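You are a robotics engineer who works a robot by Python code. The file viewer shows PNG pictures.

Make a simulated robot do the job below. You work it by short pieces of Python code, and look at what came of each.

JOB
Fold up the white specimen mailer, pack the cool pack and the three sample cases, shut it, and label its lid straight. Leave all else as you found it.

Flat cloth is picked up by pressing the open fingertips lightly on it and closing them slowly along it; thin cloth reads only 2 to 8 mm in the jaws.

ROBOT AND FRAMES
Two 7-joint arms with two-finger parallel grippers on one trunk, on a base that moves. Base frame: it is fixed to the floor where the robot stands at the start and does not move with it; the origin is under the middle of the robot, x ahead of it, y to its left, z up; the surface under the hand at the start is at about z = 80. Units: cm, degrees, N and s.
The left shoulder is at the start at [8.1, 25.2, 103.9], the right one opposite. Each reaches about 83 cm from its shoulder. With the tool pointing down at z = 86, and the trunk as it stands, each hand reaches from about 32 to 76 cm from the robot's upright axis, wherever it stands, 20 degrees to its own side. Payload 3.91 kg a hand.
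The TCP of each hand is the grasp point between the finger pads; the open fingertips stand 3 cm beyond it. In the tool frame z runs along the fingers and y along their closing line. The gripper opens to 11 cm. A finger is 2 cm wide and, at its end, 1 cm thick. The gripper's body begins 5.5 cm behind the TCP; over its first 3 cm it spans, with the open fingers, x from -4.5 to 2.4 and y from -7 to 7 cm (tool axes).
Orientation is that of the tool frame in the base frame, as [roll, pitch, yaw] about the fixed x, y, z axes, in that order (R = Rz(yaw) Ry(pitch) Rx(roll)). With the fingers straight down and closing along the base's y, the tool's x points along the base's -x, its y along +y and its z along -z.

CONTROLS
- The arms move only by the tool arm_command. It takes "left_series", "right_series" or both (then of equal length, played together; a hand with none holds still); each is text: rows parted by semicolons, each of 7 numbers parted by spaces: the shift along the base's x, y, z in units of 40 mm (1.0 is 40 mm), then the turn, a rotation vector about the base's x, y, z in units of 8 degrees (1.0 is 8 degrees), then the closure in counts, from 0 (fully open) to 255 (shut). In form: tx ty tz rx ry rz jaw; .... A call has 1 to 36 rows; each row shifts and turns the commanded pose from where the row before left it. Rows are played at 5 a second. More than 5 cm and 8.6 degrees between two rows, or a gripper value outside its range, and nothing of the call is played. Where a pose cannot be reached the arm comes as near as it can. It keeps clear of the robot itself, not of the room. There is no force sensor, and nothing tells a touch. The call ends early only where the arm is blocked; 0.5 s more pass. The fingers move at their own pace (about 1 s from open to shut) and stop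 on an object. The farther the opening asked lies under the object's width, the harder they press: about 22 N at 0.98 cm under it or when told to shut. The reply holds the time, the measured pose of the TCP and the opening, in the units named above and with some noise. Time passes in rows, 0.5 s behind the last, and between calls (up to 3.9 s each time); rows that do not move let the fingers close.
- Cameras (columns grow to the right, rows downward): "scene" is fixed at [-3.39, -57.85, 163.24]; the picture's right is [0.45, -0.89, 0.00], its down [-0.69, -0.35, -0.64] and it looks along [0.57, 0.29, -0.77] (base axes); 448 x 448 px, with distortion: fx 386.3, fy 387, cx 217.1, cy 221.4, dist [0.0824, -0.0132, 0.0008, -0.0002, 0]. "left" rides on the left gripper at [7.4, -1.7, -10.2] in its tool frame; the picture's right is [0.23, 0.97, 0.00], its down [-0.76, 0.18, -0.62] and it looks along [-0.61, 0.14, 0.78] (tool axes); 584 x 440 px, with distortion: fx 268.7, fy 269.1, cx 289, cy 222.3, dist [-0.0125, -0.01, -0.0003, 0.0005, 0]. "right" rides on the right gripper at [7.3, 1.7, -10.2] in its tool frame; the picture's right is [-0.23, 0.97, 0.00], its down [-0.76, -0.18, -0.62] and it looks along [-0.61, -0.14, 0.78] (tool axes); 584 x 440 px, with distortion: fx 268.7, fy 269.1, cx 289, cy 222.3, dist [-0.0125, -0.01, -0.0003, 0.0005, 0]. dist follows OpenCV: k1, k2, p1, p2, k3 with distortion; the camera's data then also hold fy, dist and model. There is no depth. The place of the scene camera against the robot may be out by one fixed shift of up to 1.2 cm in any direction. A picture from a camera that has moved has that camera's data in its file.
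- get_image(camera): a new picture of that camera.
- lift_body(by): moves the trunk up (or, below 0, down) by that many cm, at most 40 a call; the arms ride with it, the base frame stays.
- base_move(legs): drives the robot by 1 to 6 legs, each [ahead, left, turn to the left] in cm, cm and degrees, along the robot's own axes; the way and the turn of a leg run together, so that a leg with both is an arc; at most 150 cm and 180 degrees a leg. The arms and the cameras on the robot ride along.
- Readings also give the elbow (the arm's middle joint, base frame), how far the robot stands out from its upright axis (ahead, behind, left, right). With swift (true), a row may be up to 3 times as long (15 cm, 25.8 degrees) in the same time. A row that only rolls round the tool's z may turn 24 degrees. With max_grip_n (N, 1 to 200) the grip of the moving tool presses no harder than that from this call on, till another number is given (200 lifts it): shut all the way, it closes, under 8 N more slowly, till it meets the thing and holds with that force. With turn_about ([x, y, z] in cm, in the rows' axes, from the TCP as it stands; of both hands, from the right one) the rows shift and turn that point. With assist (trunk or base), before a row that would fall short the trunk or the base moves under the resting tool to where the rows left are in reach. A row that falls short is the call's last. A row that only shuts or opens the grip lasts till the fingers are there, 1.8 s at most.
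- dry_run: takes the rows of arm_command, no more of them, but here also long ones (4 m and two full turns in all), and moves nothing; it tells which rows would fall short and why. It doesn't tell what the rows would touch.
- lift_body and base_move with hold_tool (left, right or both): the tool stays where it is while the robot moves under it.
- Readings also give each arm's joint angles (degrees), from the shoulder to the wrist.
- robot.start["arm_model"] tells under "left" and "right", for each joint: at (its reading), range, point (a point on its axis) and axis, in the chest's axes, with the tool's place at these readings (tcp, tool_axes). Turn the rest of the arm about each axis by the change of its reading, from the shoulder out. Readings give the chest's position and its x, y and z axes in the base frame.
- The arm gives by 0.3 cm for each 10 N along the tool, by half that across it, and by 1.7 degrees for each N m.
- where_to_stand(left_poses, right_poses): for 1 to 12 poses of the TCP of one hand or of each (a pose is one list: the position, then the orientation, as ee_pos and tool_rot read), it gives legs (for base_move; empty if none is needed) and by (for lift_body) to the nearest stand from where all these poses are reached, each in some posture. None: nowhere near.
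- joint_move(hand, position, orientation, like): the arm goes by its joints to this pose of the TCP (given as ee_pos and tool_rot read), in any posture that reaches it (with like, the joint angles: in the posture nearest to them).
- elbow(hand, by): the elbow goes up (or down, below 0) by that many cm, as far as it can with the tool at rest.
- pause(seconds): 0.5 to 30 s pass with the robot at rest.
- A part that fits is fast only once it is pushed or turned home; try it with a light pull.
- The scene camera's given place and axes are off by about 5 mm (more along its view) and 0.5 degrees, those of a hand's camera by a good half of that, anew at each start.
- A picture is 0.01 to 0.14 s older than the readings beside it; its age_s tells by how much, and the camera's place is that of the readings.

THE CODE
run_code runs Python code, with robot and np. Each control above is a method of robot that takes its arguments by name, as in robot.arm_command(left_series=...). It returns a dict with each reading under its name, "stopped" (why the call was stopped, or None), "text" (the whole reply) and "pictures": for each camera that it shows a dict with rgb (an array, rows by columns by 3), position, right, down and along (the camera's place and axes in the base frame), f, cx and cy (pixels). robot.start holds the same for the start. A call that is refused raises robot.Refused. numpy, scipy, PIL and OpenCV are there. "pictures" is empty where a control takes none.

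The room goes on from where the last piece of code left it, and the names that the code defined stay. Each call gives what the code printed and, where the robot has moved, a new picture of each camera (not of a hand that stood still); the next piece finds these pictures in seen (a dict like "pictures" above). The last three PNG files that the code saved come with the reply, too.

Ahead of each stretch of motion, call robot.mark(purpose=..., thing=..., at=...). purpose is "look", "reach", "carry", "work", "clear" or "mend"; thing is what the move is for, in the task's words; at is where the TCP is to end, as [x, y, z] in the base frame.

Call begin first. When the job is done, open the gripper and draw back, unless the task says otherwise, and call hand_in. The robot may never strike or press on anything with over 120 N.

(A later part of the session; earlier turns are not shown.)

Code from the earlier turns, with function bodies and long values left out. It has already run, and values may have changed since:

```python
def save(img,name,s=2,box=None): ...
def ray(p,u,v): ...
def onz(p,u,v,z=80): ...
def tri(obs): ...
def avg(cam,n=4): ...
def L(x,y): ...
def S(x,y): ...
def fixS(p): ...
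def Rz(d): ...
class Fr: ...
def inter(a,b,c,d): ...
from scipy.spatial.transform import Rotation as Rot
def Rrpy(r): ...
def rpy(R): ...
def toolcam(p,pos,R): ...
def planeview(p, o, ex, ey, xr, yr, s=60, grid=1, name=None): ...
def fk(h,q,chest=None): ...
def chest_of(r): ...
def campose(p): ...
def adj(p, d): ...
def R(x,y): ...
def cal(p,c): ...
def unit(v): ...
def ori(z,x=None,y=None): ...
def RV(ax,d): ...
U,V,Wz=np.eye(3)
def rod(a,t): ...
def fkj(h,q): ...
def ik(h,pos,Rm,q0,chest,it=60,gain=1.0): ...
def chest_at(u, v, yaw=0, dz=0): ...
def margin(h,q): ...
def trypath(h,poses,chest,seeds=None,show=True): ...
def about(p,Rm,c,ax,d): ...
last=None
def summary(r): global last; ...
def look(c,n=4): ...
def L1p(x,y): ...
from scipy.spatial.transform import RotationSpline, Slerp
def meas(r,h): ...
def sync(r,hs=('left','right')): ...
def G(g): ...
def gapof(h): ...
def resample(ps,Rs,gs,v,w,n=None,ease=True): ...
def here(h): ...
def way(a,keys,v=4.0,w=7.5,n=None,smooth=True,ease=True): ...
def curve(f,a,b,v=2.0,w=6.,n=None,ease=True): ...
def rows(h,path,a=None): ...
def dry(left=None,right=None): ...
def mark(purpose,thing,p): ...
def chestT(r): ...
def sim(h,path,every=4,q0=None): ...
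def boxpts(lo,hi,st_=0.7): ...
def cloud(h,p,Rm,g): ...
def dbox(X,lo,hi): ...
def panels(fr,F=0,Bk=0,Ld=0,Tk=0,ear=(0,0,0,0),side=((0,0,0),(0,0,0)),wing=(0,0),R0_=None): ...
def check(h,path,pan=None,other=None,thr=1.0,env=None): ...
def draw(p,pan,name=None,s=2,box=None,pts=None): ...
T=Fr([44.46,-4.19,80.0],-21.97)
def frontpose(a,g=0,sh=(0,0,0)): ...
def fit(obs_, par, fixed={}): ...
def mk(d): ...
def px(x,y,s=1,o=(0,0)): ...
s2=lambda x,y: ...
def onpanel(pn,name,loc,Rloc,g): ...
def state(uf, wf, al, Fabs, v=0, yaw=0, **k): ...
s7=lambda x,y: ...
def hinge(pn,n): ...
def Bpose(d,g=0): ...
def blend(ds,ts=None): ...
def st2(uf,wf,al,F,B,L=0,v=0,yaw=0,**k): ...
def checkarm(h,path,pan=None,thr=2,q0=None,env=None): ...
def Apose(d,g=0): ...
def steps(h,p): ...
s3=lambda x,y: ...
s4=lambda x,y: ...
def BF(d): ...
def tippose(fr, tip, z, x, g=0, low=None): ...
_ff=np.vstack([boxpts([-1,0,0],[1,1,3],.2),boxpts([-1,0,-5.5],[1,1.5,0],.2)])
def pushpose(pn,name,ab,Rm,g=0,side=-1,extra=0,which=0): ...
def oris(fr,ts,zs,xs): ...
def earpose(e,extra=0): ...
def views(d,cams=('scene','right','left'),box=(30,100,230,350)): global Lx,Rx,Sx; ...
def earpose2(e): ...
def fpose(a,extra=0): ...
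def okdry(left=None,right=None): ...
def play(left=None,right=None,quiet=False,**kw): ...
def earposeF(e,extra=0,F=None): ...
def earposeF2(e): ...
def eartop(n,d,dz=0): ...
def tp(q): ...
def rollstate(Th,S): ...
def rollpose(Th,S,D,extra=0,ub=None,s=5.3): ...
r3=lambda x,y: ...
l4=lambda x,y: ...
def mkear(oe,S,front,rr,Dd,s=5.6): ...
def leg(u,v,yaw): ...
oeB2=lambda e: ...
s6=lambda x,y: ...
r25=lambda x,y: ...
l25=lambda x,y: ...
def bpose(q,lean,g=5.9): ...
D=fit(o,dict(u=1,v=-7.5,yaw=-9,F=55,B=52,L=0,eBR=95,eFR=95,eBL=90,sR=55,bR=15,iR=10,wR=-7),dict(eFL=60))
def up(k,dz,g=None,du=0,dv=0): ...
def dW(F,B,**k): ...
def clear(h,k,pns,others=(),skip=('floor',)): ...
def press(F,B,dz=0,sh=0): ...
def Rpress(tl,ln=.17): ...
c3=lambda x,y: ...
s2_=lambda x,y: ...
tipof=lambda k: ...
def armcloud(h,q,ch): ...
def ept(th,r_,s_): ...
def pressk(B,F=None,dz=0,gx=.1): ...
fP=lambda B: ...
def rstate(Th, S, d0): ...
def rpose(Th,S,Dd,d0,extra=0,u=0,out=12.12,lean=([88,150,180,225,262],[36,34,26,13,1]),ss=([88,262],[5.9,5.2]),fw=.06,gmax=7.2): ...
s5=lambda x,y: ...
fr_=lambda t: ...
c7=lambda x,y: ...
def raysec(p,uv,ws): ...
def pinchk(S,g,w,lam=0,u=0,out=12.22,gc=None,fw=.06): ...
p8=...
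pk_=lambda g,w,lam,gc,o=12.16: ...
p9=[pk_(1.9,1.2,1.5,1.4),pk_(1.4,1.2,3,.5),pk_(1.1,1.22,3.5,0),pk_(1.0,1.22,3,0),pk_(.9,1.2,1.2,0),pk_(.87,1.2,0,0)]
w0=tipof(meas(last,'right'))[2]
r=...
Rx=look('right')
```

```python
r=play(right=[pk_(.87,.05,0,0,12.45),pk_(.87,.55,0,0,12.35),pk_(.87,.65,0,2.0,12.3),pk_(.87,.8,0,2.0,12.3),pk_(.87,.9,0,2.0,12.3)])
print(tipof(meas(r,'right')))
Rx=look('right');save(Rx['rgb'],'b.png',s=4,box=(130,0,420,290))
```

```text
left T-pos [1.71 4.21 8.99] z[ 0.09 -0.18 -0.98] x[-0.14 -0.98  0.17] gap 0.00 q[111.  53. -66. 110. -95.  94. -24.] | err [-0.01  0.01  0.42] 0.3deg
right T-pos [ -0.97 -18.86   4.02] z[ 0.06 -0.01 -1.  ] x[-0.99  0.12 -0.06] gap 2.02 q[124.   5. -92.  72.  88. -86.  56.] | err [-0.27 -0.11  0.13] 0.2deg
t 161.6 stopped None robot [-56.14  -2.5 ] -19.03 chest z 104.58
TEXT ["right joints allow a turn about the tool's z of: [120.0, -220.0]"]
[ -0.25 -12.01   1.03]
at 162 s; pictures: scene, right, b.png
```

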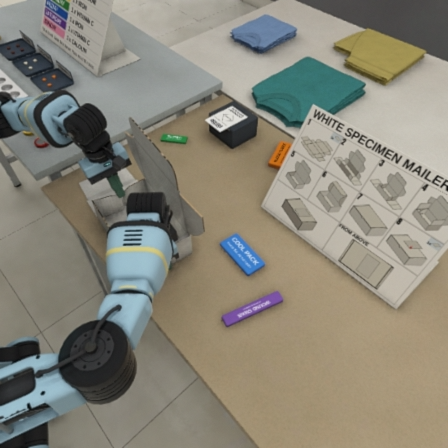

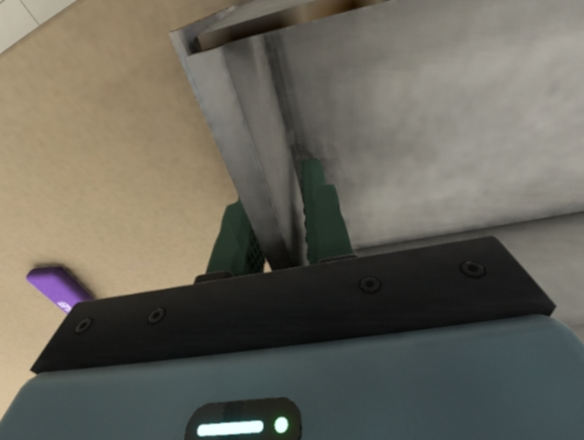

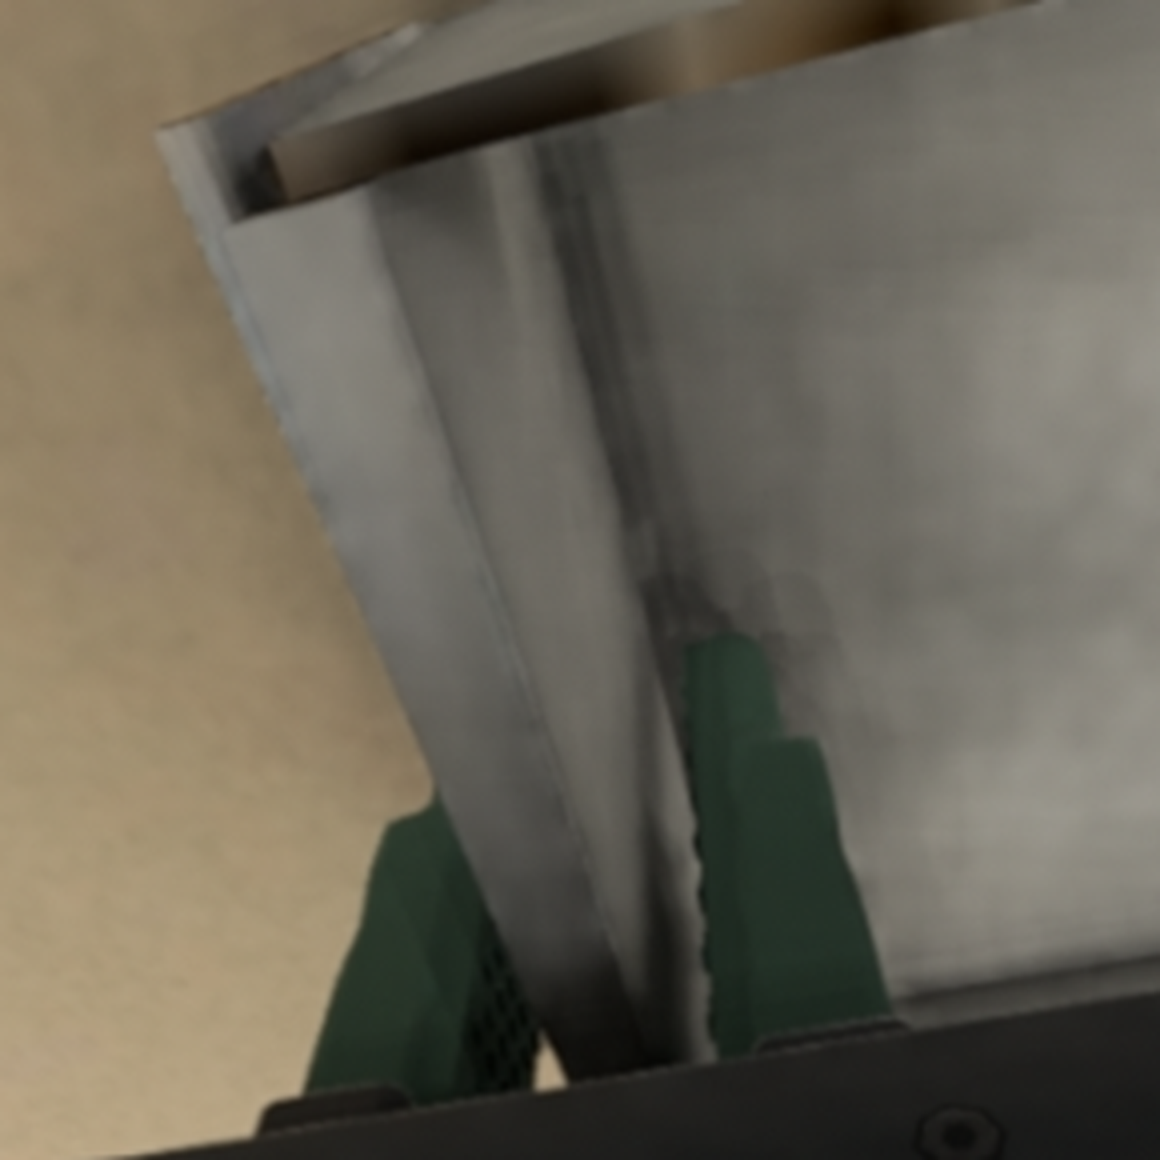

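```python
sync(last,['right'])
Lx=look('left');Sx=look('scene')
D.update(sR=90,bR=90,iR=90)
draw(Lx,mk(D),'c.png');draw(Rx,mk(D),'b.png');draw(Sx,mk(D),'a.png',s=5,box=(30,100,230,350))
def tilted(Dd,ro):
    f=BF(Dd);c=f.w([0,-12.15,0])+f.R@RV(U,ro)@[0,12.15,0]
    return dict(Dd,u=c[0],v=c[1],w=c[2],roll=ro)
def onbox(Dd,kloc):
    Rb=BF(Dd).R@RV(V,Dd.get('pitch',0))@RV(U,Dd.get('roll',0));o=np.array([Dd['u'],Dd['v'],Dd.get('w',0)])
    return (o+Rb@kloc[0],Rb@kloc[1],kloc[2])
def toloc(Dd,k):
    Rb=BF(Dd).R@RV(V,Dd.get('pitch',0))@RV(U,Dd.get('roll',0));o=np.array([Dd['u'],Dd['v'],Dd.get('w',0)])
    return (Rb.T@(k[0]-o),Rb.T@k[1],k[2])
def rstateL(Th):
    a=np.interp(Th,[0,30,100,160,270],[0,22,62,90,90]);df=np.interp(Th,[0,30,160,240,270],[0,2,12,30,10]);b=(Th-a+df)/2
    return dict(sL=a,bL=b,iL=Th-a-b)
def lpose(Th,Dd,extra=0,u=0,out=12.15,fw=.06):
    f=BF(Dd);ln=np.radians(np.interp(Th,[0,40,100,150,180,225,250,270],[52,50,40,34,26,12,4.5,3.5]))
    Rm=f.R@ori([fw,-np.sin(ln),-np.cos(ln)],x=[-1,0,0])
    pn=mk(dict(Dd,**rstateL(Th)));gmax=np.interp(Th,[35,120,170],[0,6.5,7.6]);g=gmax
    s=np.interp(Th,[0,90,150,200,245],[5.8,5.6,5.8,6.2,6.5])
    for it in range(6):
        k=pushpose(pn,'innerL',(u,s),Rm,g,extra=extra,which=-1)
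        X=f.l((_ff+[0,g/2,0])@Rm.T+k[0]);X=X[X[:,2]<7.7]
        if Th<150 or len(X)==0: break
        g=min(gmax,g-(X[:,1].min()-out-np.interp(Th,[150,180],[.5,0]))/np.cos(ln))
    return k
for dv in (0,-6):
    D2=dict(D,v=D['v']+dv,F=84,B=84);f2=BF(D2)
    Ths=np.linspace(32,255,24);pk=[lpose(t,D2) for t in Ths]
    a0=here('left');ap=way(a0,[(a0[0]+[0,1,4],a0[1],0),(pk[0][0]+[0,3,5],pk[0][1],0),(pk[0][0]+[0,2,-1.5],pk[0][1],0),pk[0]],v=4)
    print('dv',dv);sim('left',ap+pk,every=3);checkarm('left',ap+pk,mk(D2),thr=8)
    check('left',pk,lambda i:mk(dict(D2,**rstateL(Ths[i]))),thr=2)
```

```text
dv 0
   0 [113.  54. -66. 110. -93.  95. -25.] e0.0 elbow [-11.  35.  21.]
   3 [113.  65. -64. 114. -89.  86. -46.] e0.0 elbow [-15.  41.  22.]
   6 [107.  78. -61. 114. -80.  74. -79.] e0.0 elbow [-21.  46.  22.]
   9 [ 102.   87.  -61.  107.  -63.   67. -119.] e0.0 elbow [-25.  48.  23.]
   12 [  99.   88.  -61.   96.  -48.   72. -154.] e0.0 elbow [-25.  49.  23.]
   15 [  92.   85.  -64.   94.  -44.   67. -171.] e0.0 elbow [-24.  48.  21.]
   18 [  93.   83.  -60.   97.  -48.   68. -163.] e0.0 elbow [-23.  48.  21.]
   21 [  97.   80.  -57.  101.  -56.   71. -150.] e0.0 elbow [-22.  47.  21.]
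   24 [ 102.   74.  -56.  105.  -65.   74. -138.] e0.0 elbow [-19.  45.  21.]
   27 [ 104.   68.  -58.  107.  -72.   75. -130.] e0.0 elbow [-17.  42.  20.]
   30 [ 106.   62.  -61.  108.  -79.   76. -123.] e0.0 elbow [-14.  39.  19.]
   33 [ 108.   58.  -66.  108.  -86.   81. -118.] e0.0 elbow [-13.  37.  19.]
   36 [ 111.   54.  -71.  108.  -91.   86. -115.] e0.0 elbow [-11.  36.  20.]
   39 [ 114.   51.  -77.  107.  -95.   90. -113.] e0.0 elbow [-11.  34.  20.]
   40 [ 115.   51.  -78.  107.  -96.   91. -113.] e0.0 elbow [-11.  34.  20.]
left min margin 1 max err 0.00
left arm near: {'greyitems': '5.8@15', 'grey': '7.4@33', 'wingL': '7.2@40'}
left near: {'finger-innerL': '-0.00@1(0-23)', 'body-grey': '1.87@0(0-0)', 'finger-outerL': '-0.00@22(11-23)', 'finger-bridgeL': '0.58@23(11-23)', 'finger-fearL': '0.25@23(12-23)', 'finger-bearL': '0.26@23(13-23)', 'finger-table': '1.14@23(21-23)', 'finger-floor': '1.02@23(21-23)', 'body-fearL': '1.86@23(23-23)', 'body-bearL': '1.99@23(23-23)', 'body-outerL': '1.99@23(23-23)', 'body-bridgeL': '1.89@23(23-23)'}
dv -6
   0 [113.  54. -66. 110. -93.  95. -25.] e0.0 elbow [-11.  35.  21.]
   3 [113.  63. -65. 114. -89.  87. -45.] e0.0 elbow [-14.  40.  22.]
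   6 [108.  74. -62. 114. -82.  74. -75.] e0.0 elbow [-19.  44.  22.]
   9 [ 102.   81.  -60.  109.  -68.   66. -111.] e0.0 elbow [-22.  47.  22.]
   12 [  98.   82.  -58.  102.  -53.   67. -145.] e0.0 elbow [-23.  47.  22.]
   15 [  90.   79.  -60.   99.  -51.   62. -161.] e0.0 elbow [-22.  46.  20.]
   18 [  92.   77.  -56.  101.  -55.   64. -153.] e0.0 elbow [-21.  46.  20.]
   21 [  98.   72.  -55.  104.  -63.   69. -140.] e0.0 elbow [-19.  44.  20.]
   24 [ 103.   66.  -56.  106.  -71.   73. -130.] e0.0 elbow [-16.  41.  19.]
   27 [ 106.   59.  -59.  106.  -78.   75. -122.] e0.0 elbow [-13.  38.  19.]
   30 [ 109.   52.  -63.  106.  -84.   76. -116.] e0.0 elbow [-11.  35.  19.]
   33 [ 111.   48.  -69.  105.  -89.   80. -113.] e0.0 elbow [-10.  33.  19.]
   36 [ 114.   45.  -74.  103.  -93.   85. -110.] e0.0 elbow [-9. 31. 20.]
   39 [ 117.   42.  -80.  102.  -96.   89. -109.] e0.0 elbow [-8. 29. 21.]
   40 [ 117.   42.  -82.  101.  -96.   90. -109.] e0.0 elbow [-8. 29. 21.]
left min margin 11 max err 0.00
left arm near: {'greyitems': '5.4@15', 'grey': '6.8@29', 'wingL': '7.0@40'}
left near: {'finger-innerL': '-0.00@2(0-23)', 'finger-outerL': '-0.00@17(11-23)', 'finger-bridgeL': '0.58@23(11-23)', 'finger-fearL': '0.25@17(12-23)', 'finger-bearL': '0.26@23(13-23)', 'finger-table': '1.14@23(21-23)', 'finger-floor': '1.02@23(21-23)', 'body-fearL': '1.86@23(23-23)', 'body-bearL': '1.99@23(23-23)', 'body-outerL': '1.99@23(23-23)', 'body-bridgeL': '1.89@23(23-23)'}
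at 162 s; pictures: c.png, b.png, a.png
```

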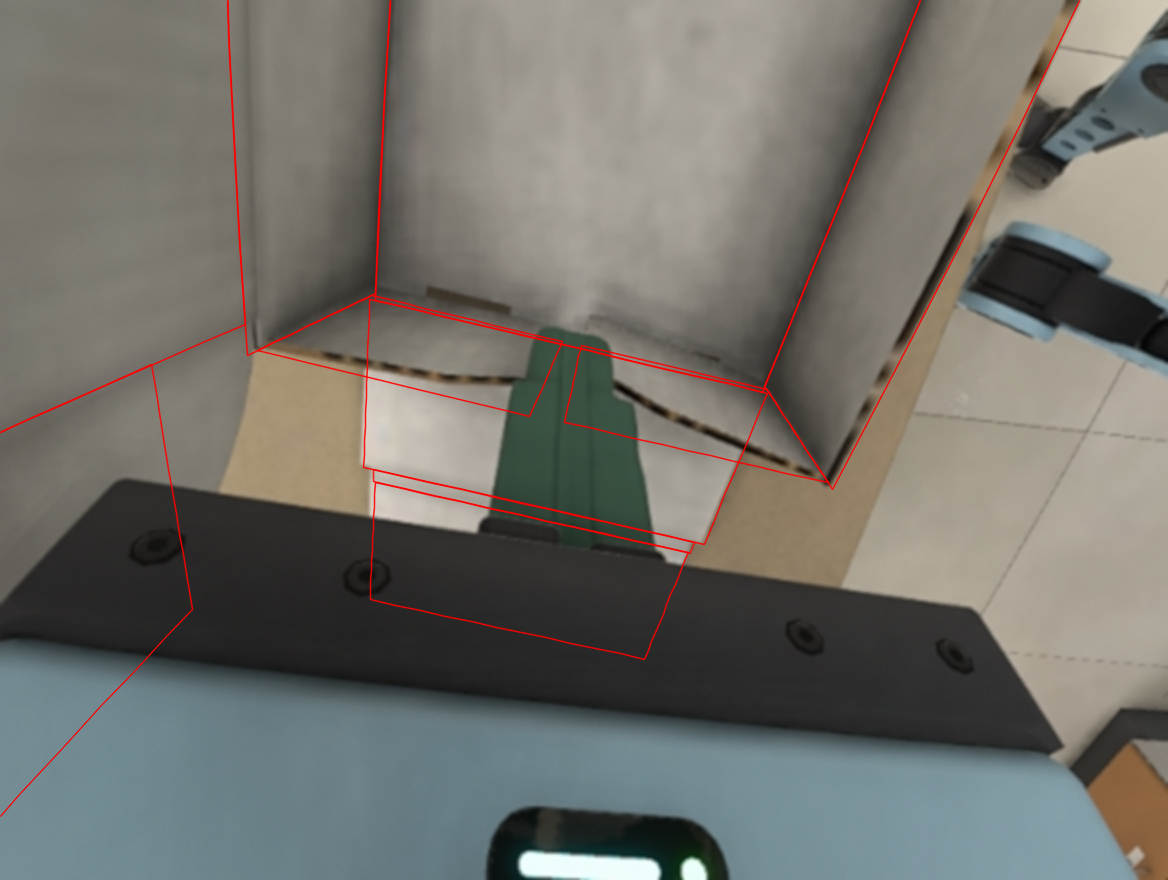

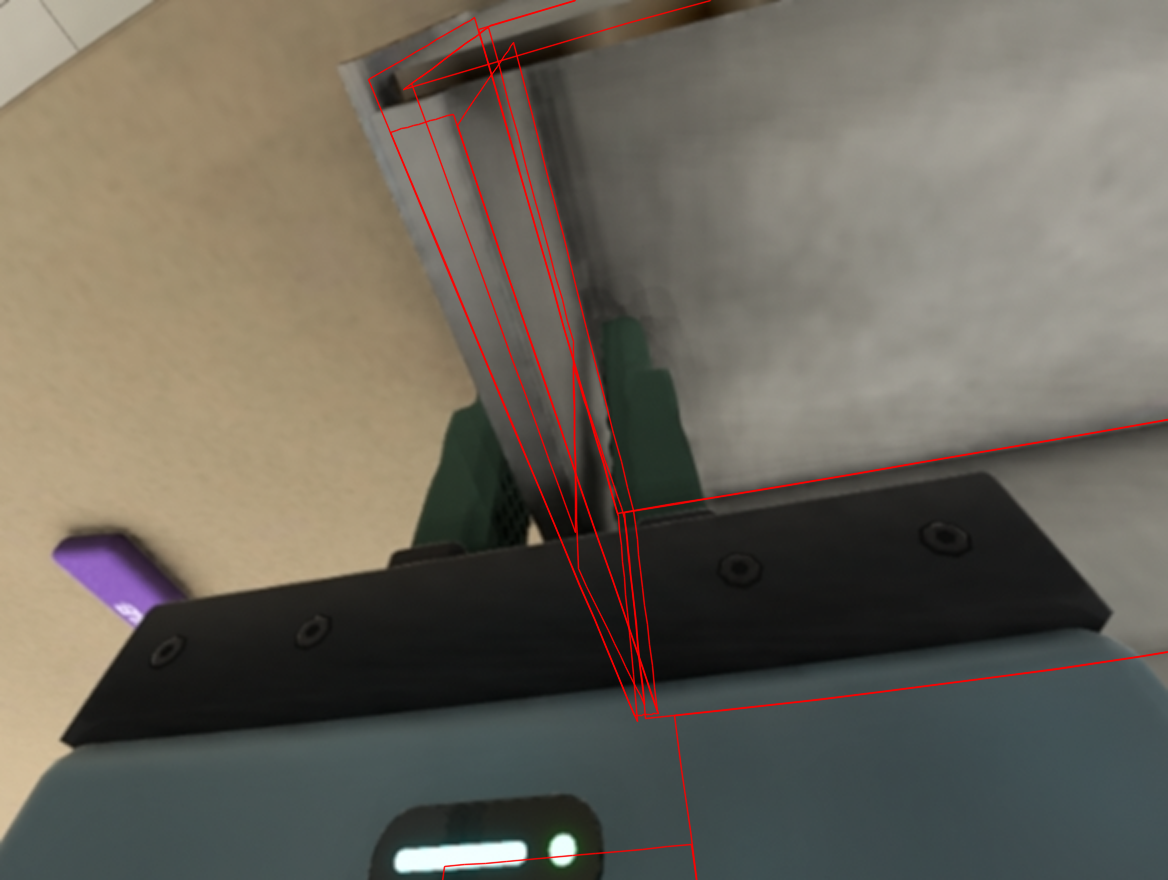

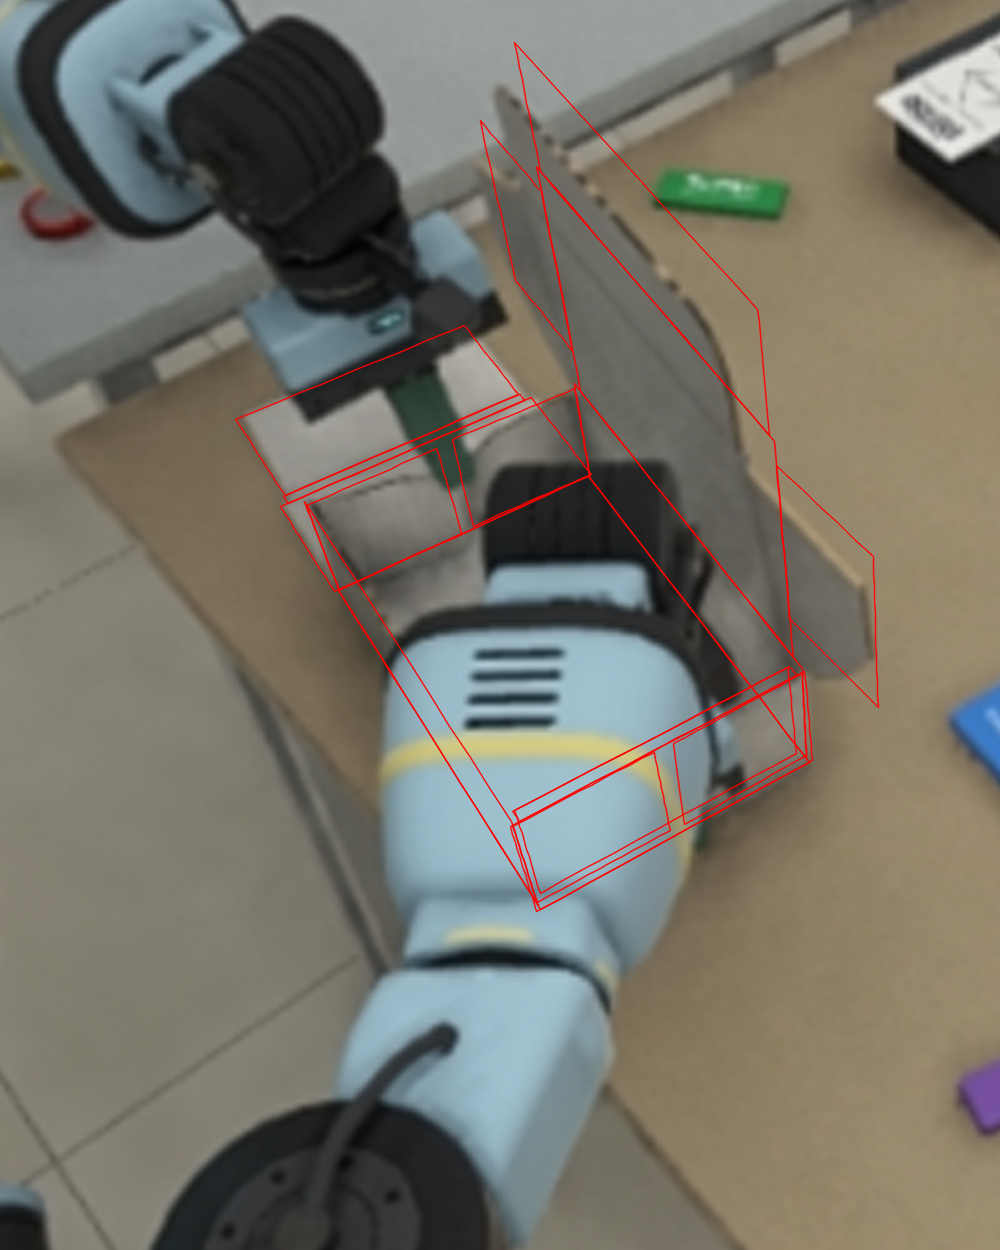

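```python
D.update(u=.8,v=-7.15,yaw=-6.8,F=88.5,B=89);fb=BF(D)
D2=dict(D,F=84,B=84)
def rstateL(Th):
    a=np.interp(Th,[0,55,100,160,270],[0,37,62,90,90]);df=np.interp(Th,[0,55,160,240,270],[0,2,12,30,10]);b=(Th-a+df)/2
    return dict(sL=a,bL=b,iL=Th-a-b)
def lpose(Th,Dd,extra=0,u=0,out=12.15,fw=.06,ro=0):
    f=BF(Dd);ln=np.radians(np.interp(Th,[0,55,100,150,180,225,250,270],[42,42,39,34,26,12,4.5,3.5]))
    Rm=f.R@Rz(np.interp(Th,[55,110],[10,0]))@ori([fw,-np.sin(ln),-np.cos(ln)],x=[-1,0,0])
    pn=mk(dict(tilted(Dd,ro),**rstateL(Th)));gmax=np.interp(Th,[60,125,170],[0,6.5,7.6]);g=gmax
    s=np.interp(Th,[0,90,150,200,245],[5.7,5.6,5.8,6.2,6.5])
    for it in range(6):
        k=pushpose(pn,'innerL',(u,s),Rm,g,extra=extra,which=-1)
        X=f.l((_ff+[0,g/2,0])@Rm.T+k[0]);X=X[X[:,2]<7.7]
        if Th<150 or len(X)==0: break
        g=min(gmax,g-(X[:,1].min()-out-np.interp(Th,[150,180],[.5,0]))/np.cos(ln))
    return k
kS=lpose(0,D2,ro=15);print('scoop',tipof(kS))
for t in (.25,.5,.75,1): print(tipof(lpose(55*t,D2,ro=15*(1-t))))
a0=here('left');RS=kS[1];sl=Slerp([0,1],Rot.from_matrix([a0[1],RS]))
def tk(tip,Rm,g=0): return (fb.w(tip)-3*Rm[:,2],Rm,g)
kW=tk([0,28.8,6.3],RS)
pa=way(a0,[(a0[0]+fb.R@[0,.6,.8],a0[1],0),(a0[0]+fb.R@[0,1.0,1.9],a0[1],0)],v=.9)
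pb=way(pa[-1],[tk([-.3,14.5,9.6],sl(.08).as_matrix()),tk([-.3,22,10],sl(.5).as_matrix()),kW],v=4,w=8)
check('left',pb,mk(D2),thr=2);q_=sim('left',pa+pb);checkarm('left',pa+pb,mk(D2),thr=7)
pc=way(kW,[tk([0,26.2,6.8],RS),kS],v=1.6)
check('left',[kW]+pc,mk(tilted(D2,15)),thr=2);q_=sim('left',pc,q0=q_)
ts=np.linspace(0,1,9)[1:];pd=[lpose(55*t,D2,ro=15*(1-t)) for t in ts]
check('left',pd,lambda i:mk(dict(tilted(D2,15*(1-ts[i])),**rstateL(55*ts[i]))),thr=2);q_=sim('left',pd,q0=q_)
print(len(pa),len(pb),len(pc))
dry(left=pa+pb+pc+pd)
```

```text
scoop [-0.06 25.47  7.84]
[-0.06 25.35  8.51]
[-0.06 24.81  8.92]
[-0.06 23.89  9.11]
[-0.06 22.73  8.98]
left near: {'finger-fearL': '1.01@0(0-0)', 'finger-bearL': '1.29@0(0-0)'}
   0 [111.  54. -67. 110. -94.  93. -25.] e0.0 elbow [-11.  35.  20.]
   4 [117.  58. -69. 111. -90.  93. -29.] e0.0 elbow [-12.  37.  22.]
   8 [112.  76. -65. 115. -84.  79. -70.] e0.0 elbow [-20.  45.  23.]
   12 [ 105.   88.  -66.  109.  -68.   66. -120.] e0.0 elbow [-25.  49.  23.]
   15 [ 101.   89.  -68.  101.  -55.   64. -154.] e0.0 elbow [-26.  49.  23.]
left min margin 18 max err 0.00
left arm near: {}
left near: {'finger-innerL': '0.08@4(2-4)'}
   0 [ 101.   89.  -68.  101.  -56.   64. -153.] e0.0 elbow [-26.  49.  23.]
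   3 [ 102.   87.  -66.  105.  -58.   64. -146.] e0.0 elbow [-25.  48.  23.]
left min margin 19 max err 0.00
left near: {'finger-innerL': '-0.02@0(0-7)'}
   0 [ 102.   87.  -66.  105.  -58.   64. -146.] e0.0 elbow [-25.  48.  23.]
   4 [ 103.   86.  -65.  106.  -59.   65. -143.] e0.0 elbow [-24.  48.  23.]
   7 [ 103.   85.  -64.  107.  -61.   64. -140.] e0.0 elbow [-24.  48.  23.]
left min margin 26 max err 0.00
4 12 4
28 rows: every row is in reach
at 162 s; pictures: scene
```

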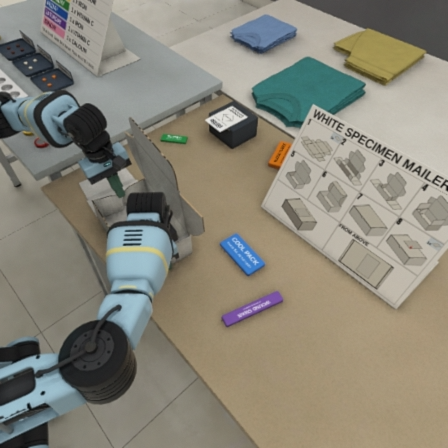

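```python
r0=here('right')
mark('reach','left side flap of the mailer (right hand holds the right wall)',kW[0])
r=play(left=[here('left')]*2+pa+pb,right=[(r0[0],r0[1],0.0)]*2);print(T.l(r['left_elbow']))
views(D2)
```

```text
left T-pos [ 3.86 23.64  8.54] z[ 0.1  -0.67 -0.74] x[-0.99 -0.1  -0.05] gap 0.00 q[  91.   90.  -58.  101.  -55.   64. -154.] | err [-0.06  0.2   0.01] 0.3deg
right T-pos [ -0.71 -18.69   4.12] z[ 0.07 -0.01 -1.  ] x[-0.99  0.12 -0.07] gap 0.93 q[124.   5. -92.  72.  88. -86.  55.] | err [0.27 0.17 0.1 ] 0.2deg
t 165.9 stopped None robot [-56.14  -2.5 ] -19.03 chest z 104.64
TEXT ["left joints allow a turn about the tool's z of: [10.0, -320.0]", "right joints allow a turn about the tool's z of: [120.0, -220.0]"]
[-26.18  49.22  23.42]
at 166 s; pictures: scene, right, left, a.png, b.png, c.png
```

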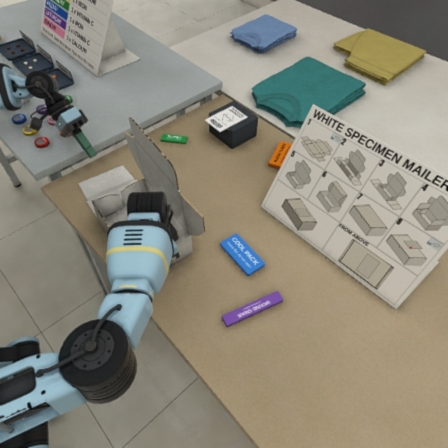

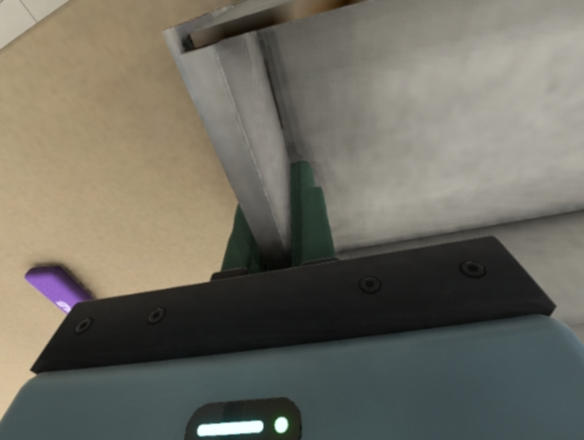

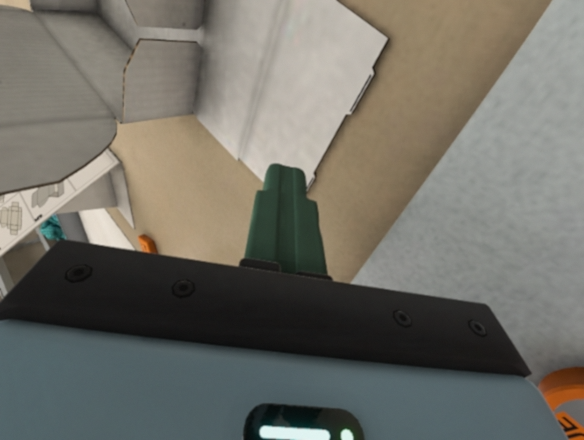

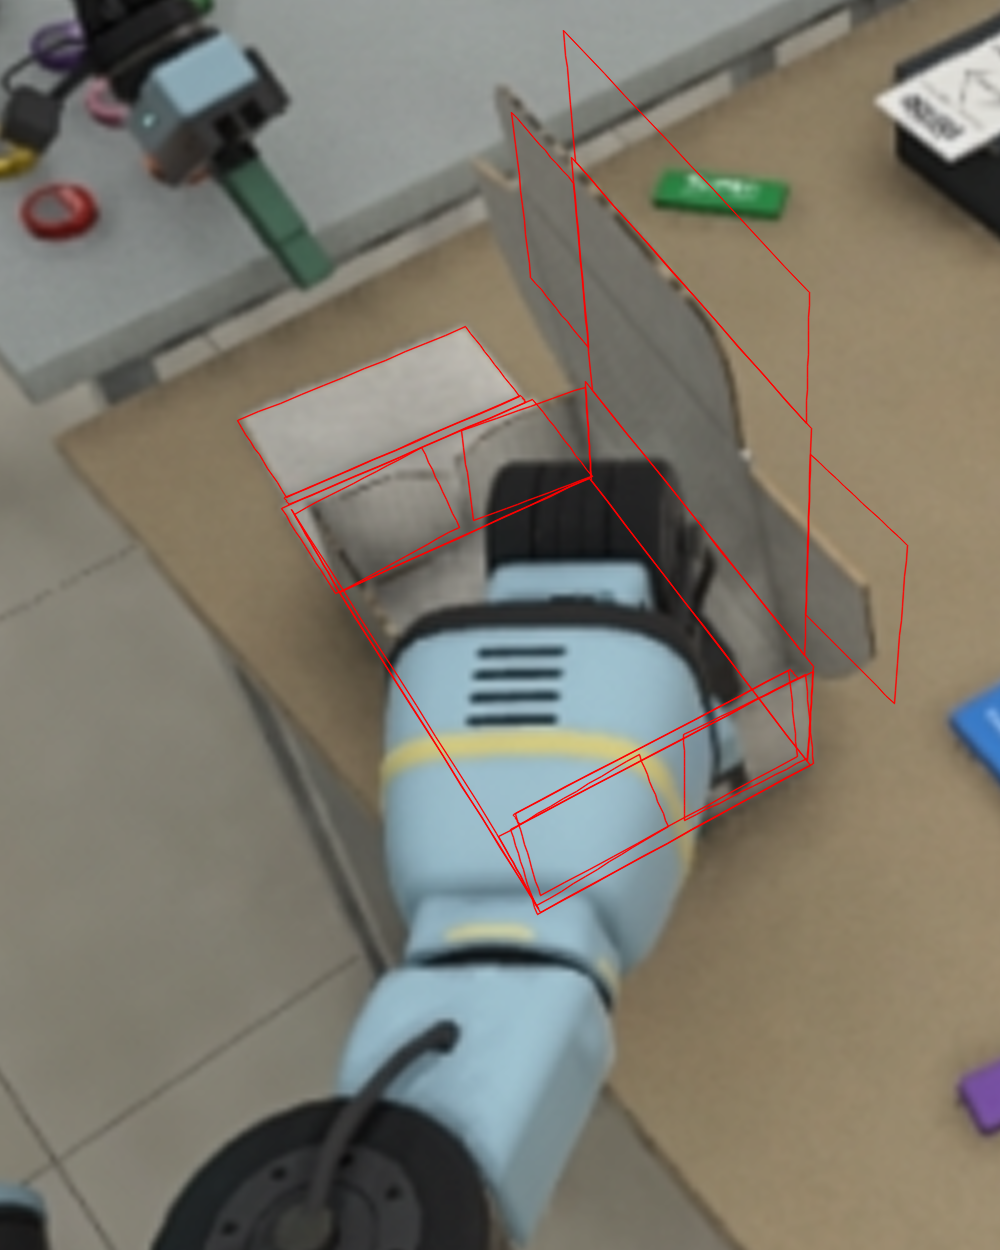

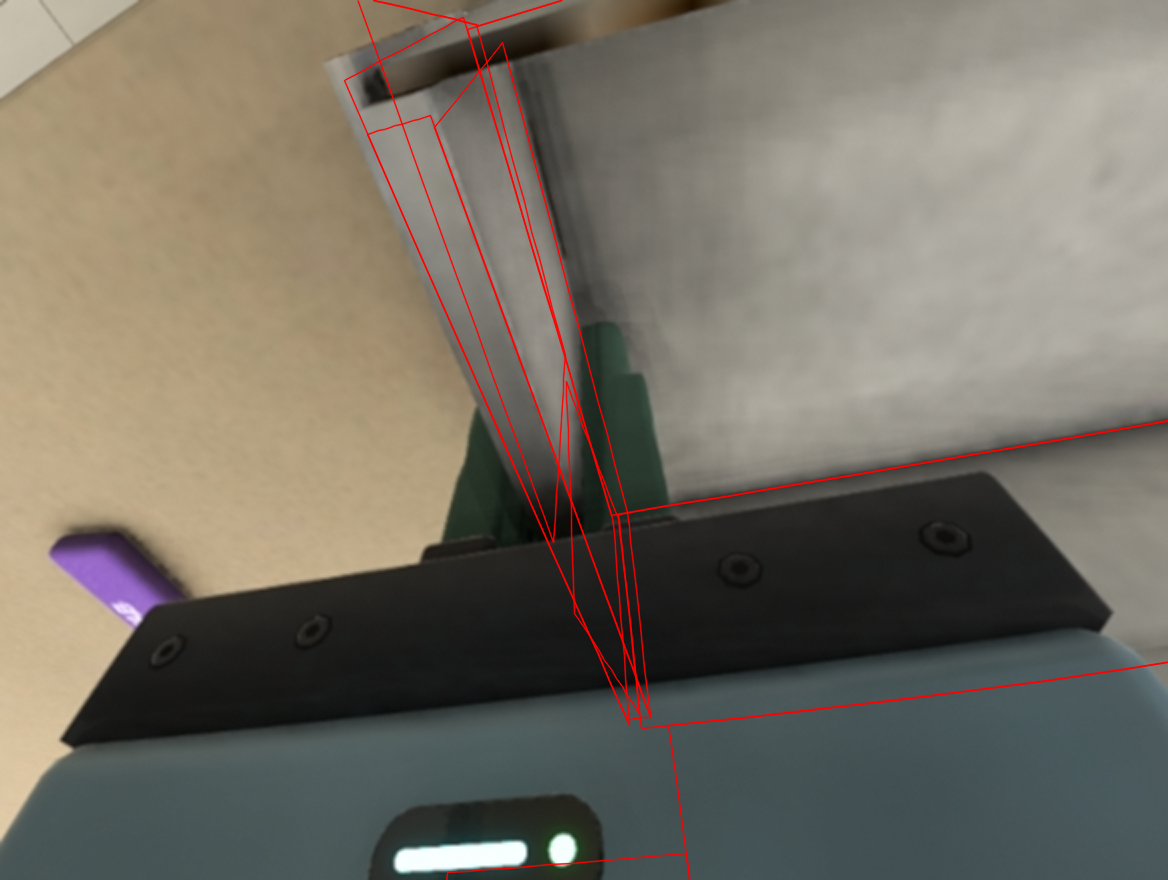

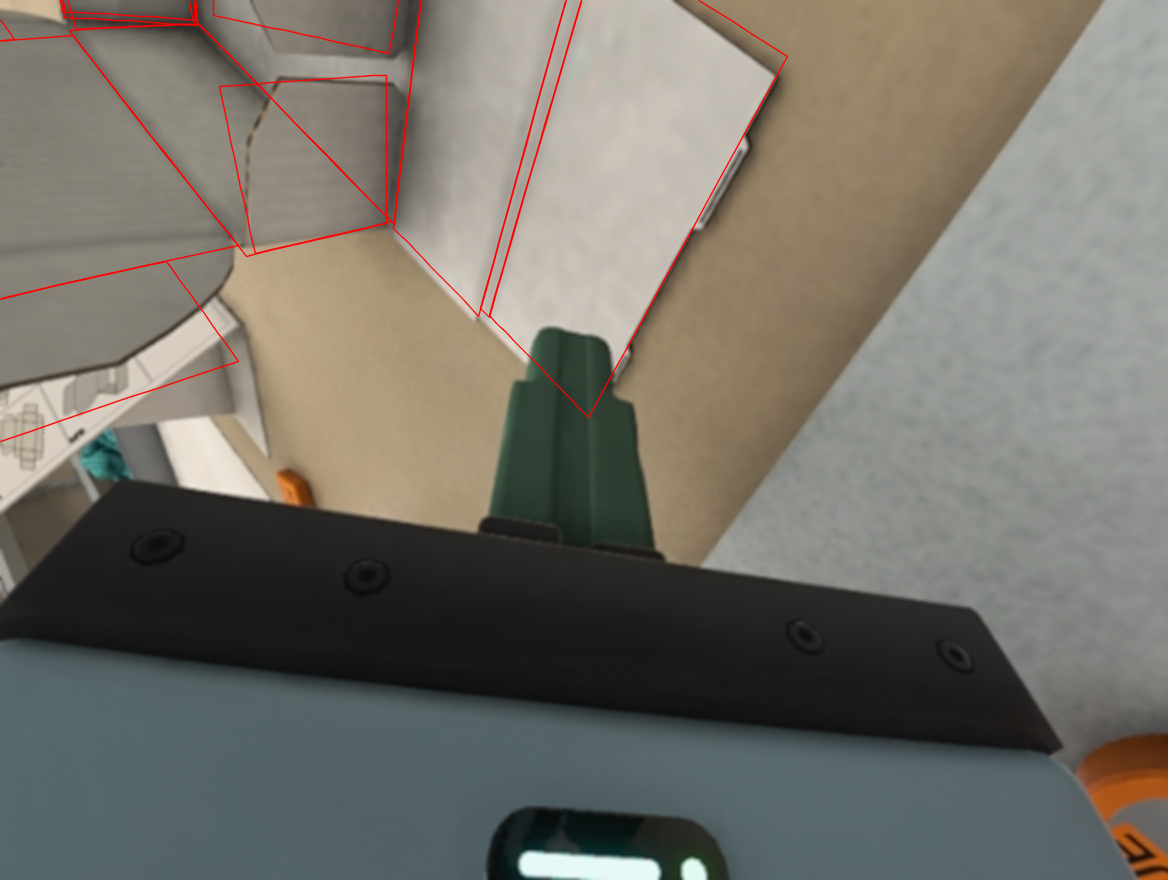

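```python
D.update(u=.9,F=89.5,B=90,L=1.5,eFL=92);fb=BF(D);D2=dict(D)
gR=here('right');edge=fb.w([0,-12.15,0]);ax=fb.R@U
def rtilt(ro,dz=0): p,Rm=about(gR[0],gR[1],edge,ax,ro);return (p+[0,0,dz],Rm,0.0)
pt=[rtilt(a,-.05) for a in (1.5,4.5,8,11.5,14.3,15.5)]
kS=lpose(0,D2,ro=15,extra=-.15)
pc=way(here('left'),[tk([0,26.2,6.5],RS),kS],v=1.6)
mark('work','left side flap (tip the box and get under it)',kS[0])
r=play(right=pt,left=[here('left')]*5+pc)
views(tilted(D2,15))
```

```text
left T-pos [ 3.45 20.28  9.82] z[ 0.1  -0.67 -0.74] x[-0.99 -0.09 -0.05] gap 0.00 q[  92.   87.  -57.  104.  -59.   64. -147.] | err [-0.11  0.11 -0.1 ] 0.3deg
right T-pos [ -1.   -19.94   4.09] z[ 0.1   0.25 -0.96] x[-0.99  0.13 -0.06] gap 0.93 q[119.  14. -86.  78.  92. -78.  52.] | err [ 0.1  -0.    0.19] 0.3deg
t 168.1 stopped None robot [-56.14  -2.5 ] -19.03 chest z 104.9
TEXT ["left joints allow a turn about the tool's z of: [20.0, -320.0]", "right joints allow a turn about the tool's z of: [120.0, -220.0]"]
at 168 s; pictures: scene, right, left, a.png, b.png, c.png
```

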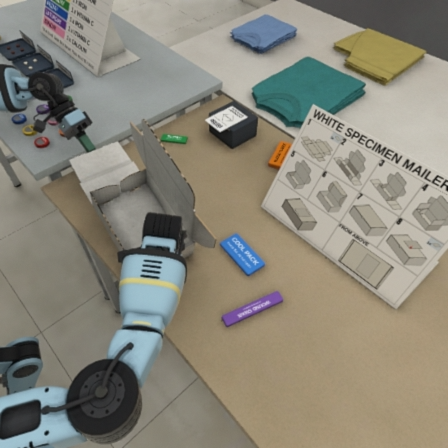

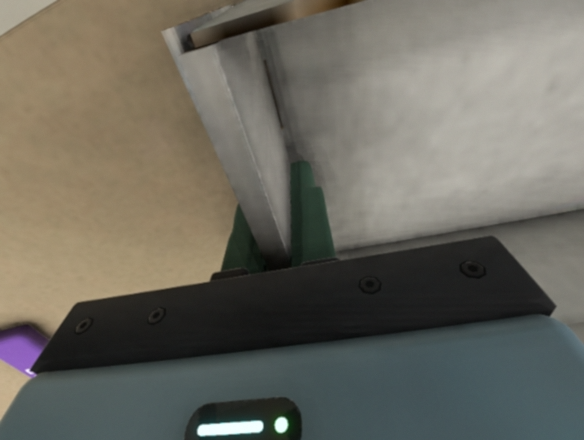

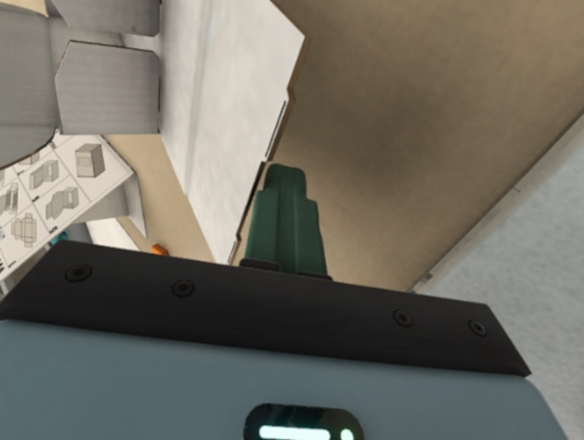

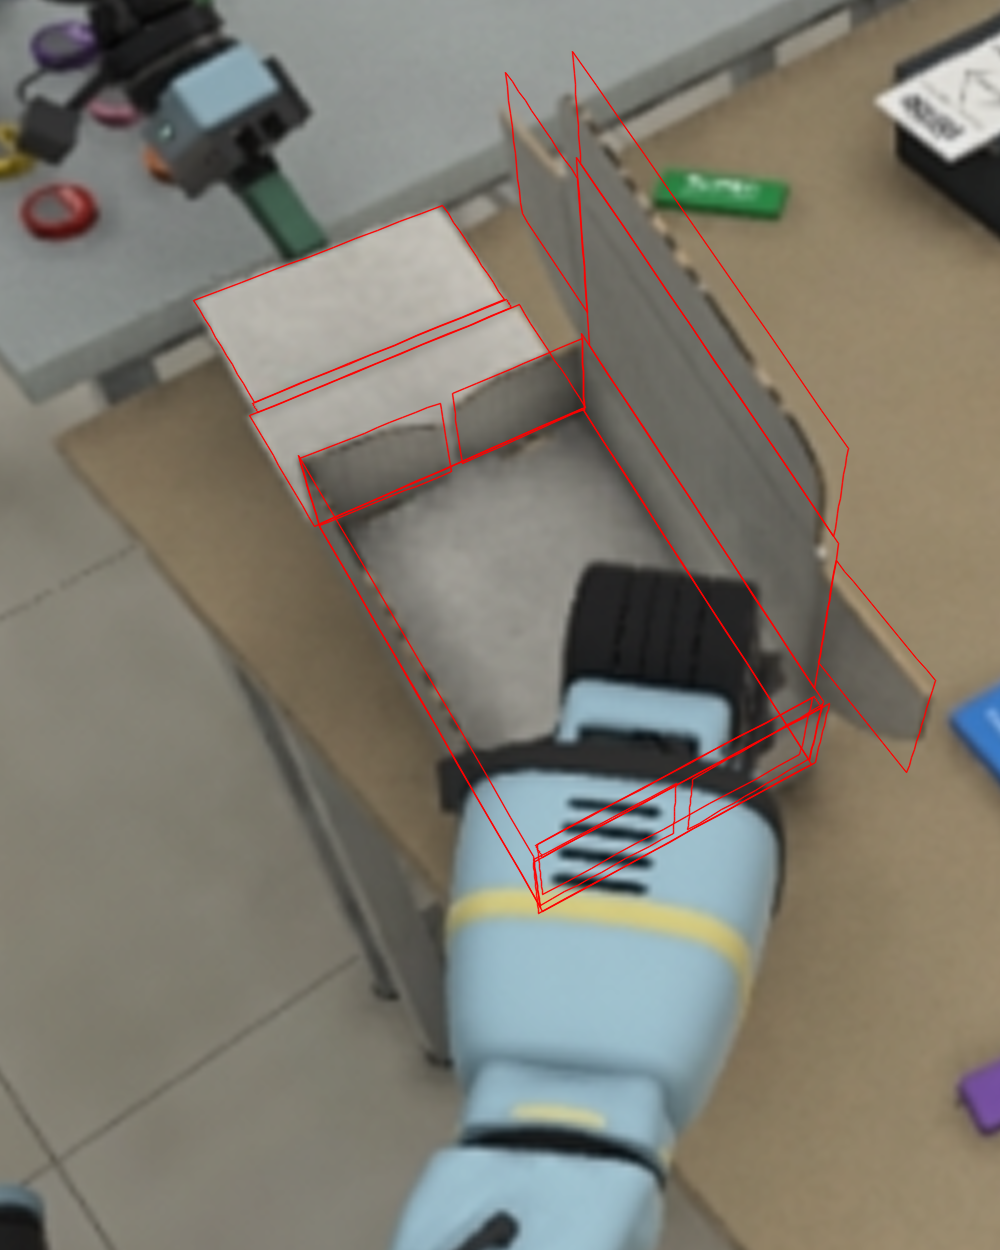

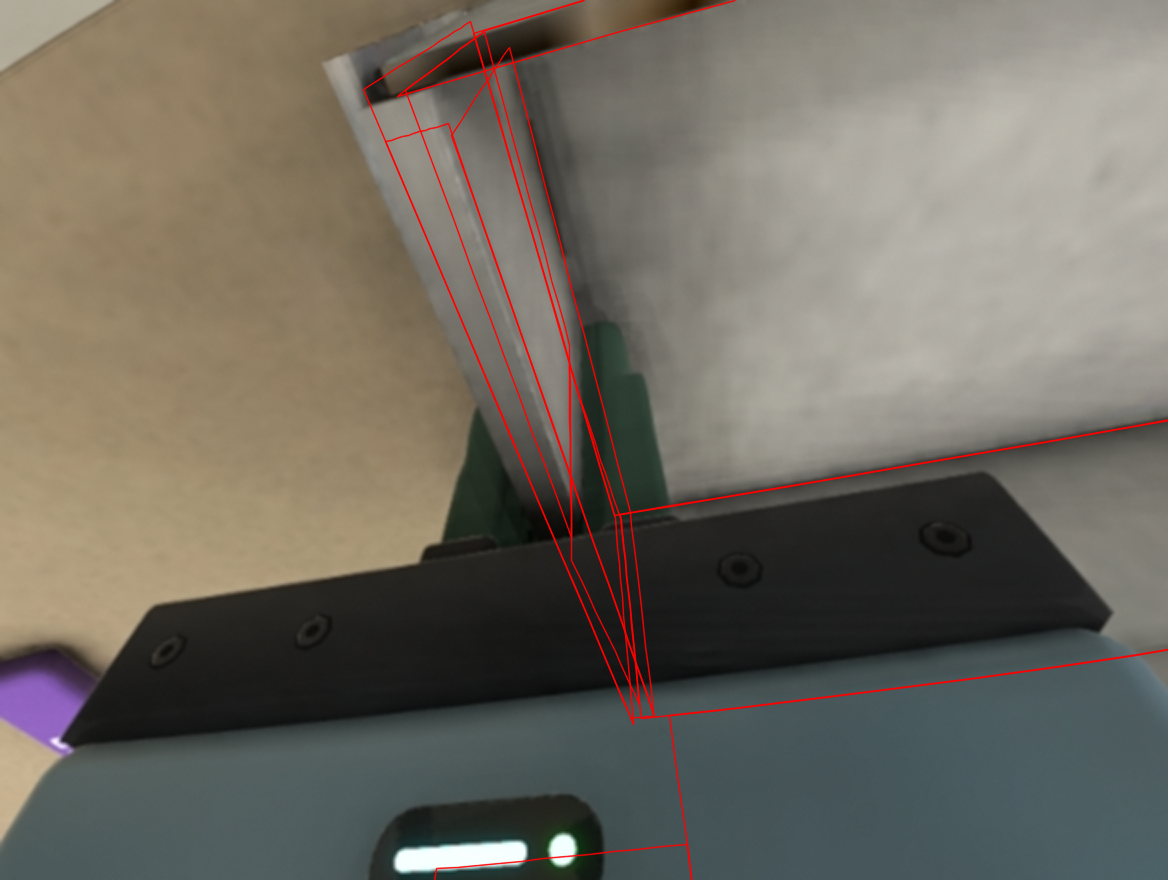

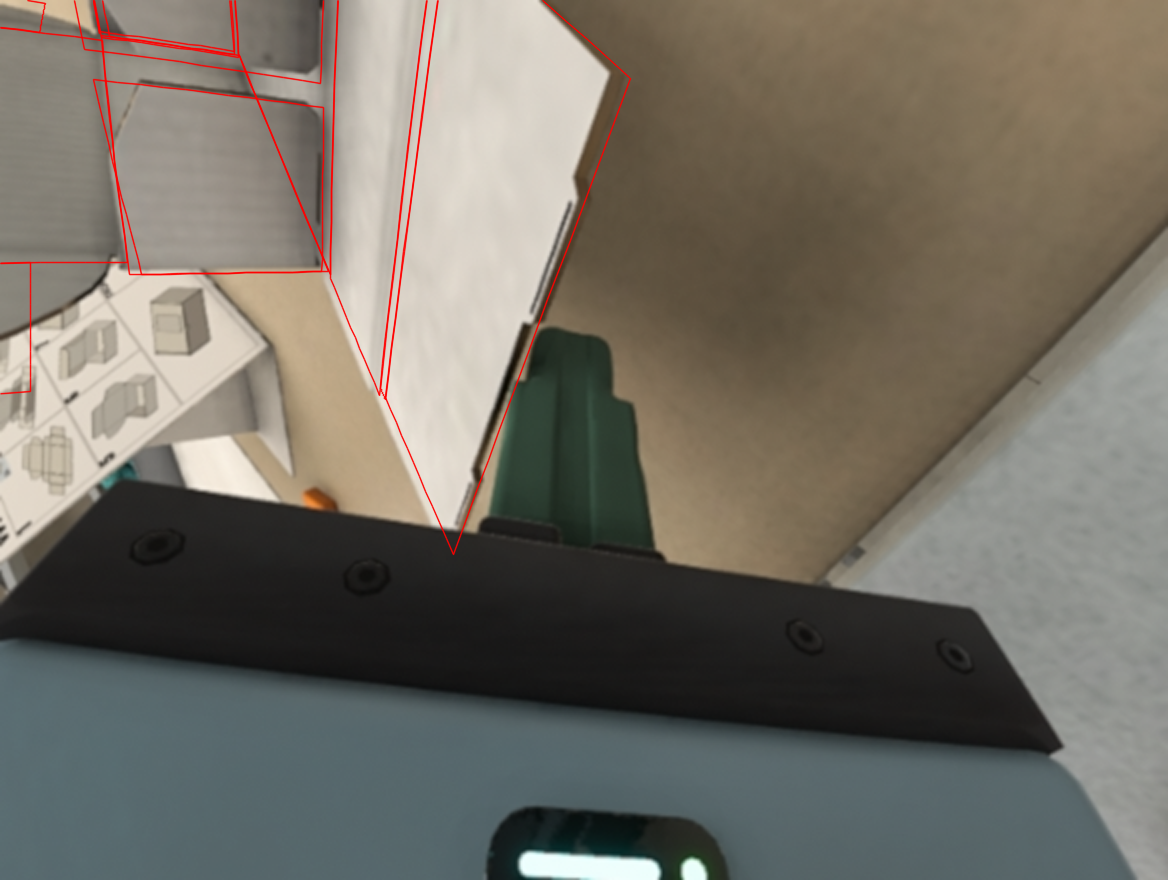

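```python
D.update(v=-7.25);fb=BF(D);D2=dict(D)
def lpose(Th,Dd,extra=0,u=0,out=12.15,fw=.06,ro=0):
    f=BF(Dd);ln=np.radians(np.interp(Th,[0,55,100,150,180,225,250,270],[42,42,39,34,26,12,4.5,3.5]))
    Rm=f.R@Rz(np.interp(Th,[55,110],[10,0]))@ori([fw,-np.sin(ln),-np.cos(ln)],x=[-1,0,0])
    pn=mk(dict(tilted(Dd,ro),**rstateL(Th)));gmax=np.interp(Th,[60,125,170],[0,6.5,7.6]);g=gmax
    s=np.interp(Th,[0,55,90,150,200,245],[5.1,5.2,5.4,5.7,6.1,6.45])
    for it in range(6):
        k=pushpose(pn,'innerL',(u,s),Rm,g,extra=extra,which=-1)
        X=f.l((_ff+[0,g/2,0])@Rm.T+k[0]);X=X[X[:,2]<7.7]
        if Th<150 or len(X)==0: break
        g=min(gmax,g-(X[:,1].min()-out-np.interp(Th,[150,180],[.5,0]))/np.cos(ln))
    return k
ts=np.array([0,.08,.22,.38,.54,.7,.86,1.0])
pd=[lpose(55*t,D2,ro=15*(1-t)) for t in ts];pr=[rtilt(15.5-17*t,-.05-.2*t) for t in ts]
Ths=np.r_[np.linspace(63,192,17)];pe=[lpose(t,D2) for t in Ths]
for t,k in zip(np.r_[55*ts,Ths],pd+pe): print(round(t),tipof(k),round(k[2],1),end=' | ')
print();steps(here('left'),pd+pe) if False else None
check('left',pe,lambda i:mk(dict(D2,**rstateL(Ths[i]))),other=[pr[-1]],thr=1.5);sim('left',pd+pe,every=0);checkarm('left',pd+pe,mk(D2),thr=6)
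mark('work','left side wall (roll it over the ears)',pe[-1][0])
r=play(left=pd+pe,right=pr);print(T.l(r['left_elbow']))
views(dict(D2,**rstateL(192)))
```

```text
0 [-0.06 25.14  6.75] 0.0 | 4 [-0.06 25.21  7.04] 0.0 | 12 [-0.06 25.21  7.43] 0.0 | 21 [-0.06 24.77  8.29] 0.0 | 30 [-0.06 24.35  8.56] 0.0 | 38 [-0.06 23.78  8.73] 0.0 | 47 [-0.06 23.07  8.77] 0.0 | 55 [-0.06 22.48  8.62] 0.0 | 63 [-0.07 21.61  9.53] 0.3 | 71 [-0.1  20.79 10.18] 1.1 | 79 [-0.11 19.87 10.69] 1.9 | 87 [-0.1  18.87 11.06] 2.7 | 95 [-0.08 17.8  11.26] 3.5 | 103 [-0.04 16.74 11.27] 4.3 | 111 [-0.   15.72 11.11] 5.1 | 119 [ 0.   14.75 10.8 ] 5.9 | 128 [ 0.   13.73 10.39] 6.6 | 136 [ 0.   12.61  9.96] 6.8 | 144 [ 0.   11.56  9.4 ] 7.0 | 152 [ 0.   10.17  9.13] 6.0 | 160 [0.   9.63 8.36] 6.8 | 168 [-0.    9.38  7.71] 6.9 | 176 [-0.    9.19  7.04] 6.9 | 184 [-0.    9.08  6.36] 6.8 | 192 [-0.    9.06  5.67] 6.7 | 
left near: {'finger-innerL': '-0.00@0(0-16)', 'finger-outerL': '-0.03@11(10-16)', 'finger-bridgeL': '0.16@11(10-16)', 'finger-fearL': '0.48@16(11-16)', 'finger-bearL': '0.29@16(11-16)'}
left min margin 26 max err 0.00
left arm near: {}
left T-pos [1.88 3.11 8.5 ] z[ 0.01 -0.38 -0.93] x[-0.99  0.1  -0.05] gap 6.78 q[ 109.   57.  -66.  108.  -87.   82. -118.] | err [-0.05  0.21  0.06] 0.4deg
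right T-pos [ -0.72 -18.66   3.96] z[ 0.06 -0.02 -1.  ] x[-0.99  0.12 -0.06] gap 0.93 q[124.   4. -92.  72.  87. -87.  56.] | err [0.24 0.1  0.2 ] 0.9deg
t 173.5 stopped None robot [-56.14  -2.5 ] -19.03 chest z 104.63
TEXT ["left joints allow a turn about the tool's z of: [50.0, -290.0]", "right joints allow a turn about the tool's z of: [120.0, -220.0]"]
[-12.39  37.07  19.53]
at 173 s; pictures: scene, right, left, a.png, b.png, c.png
```

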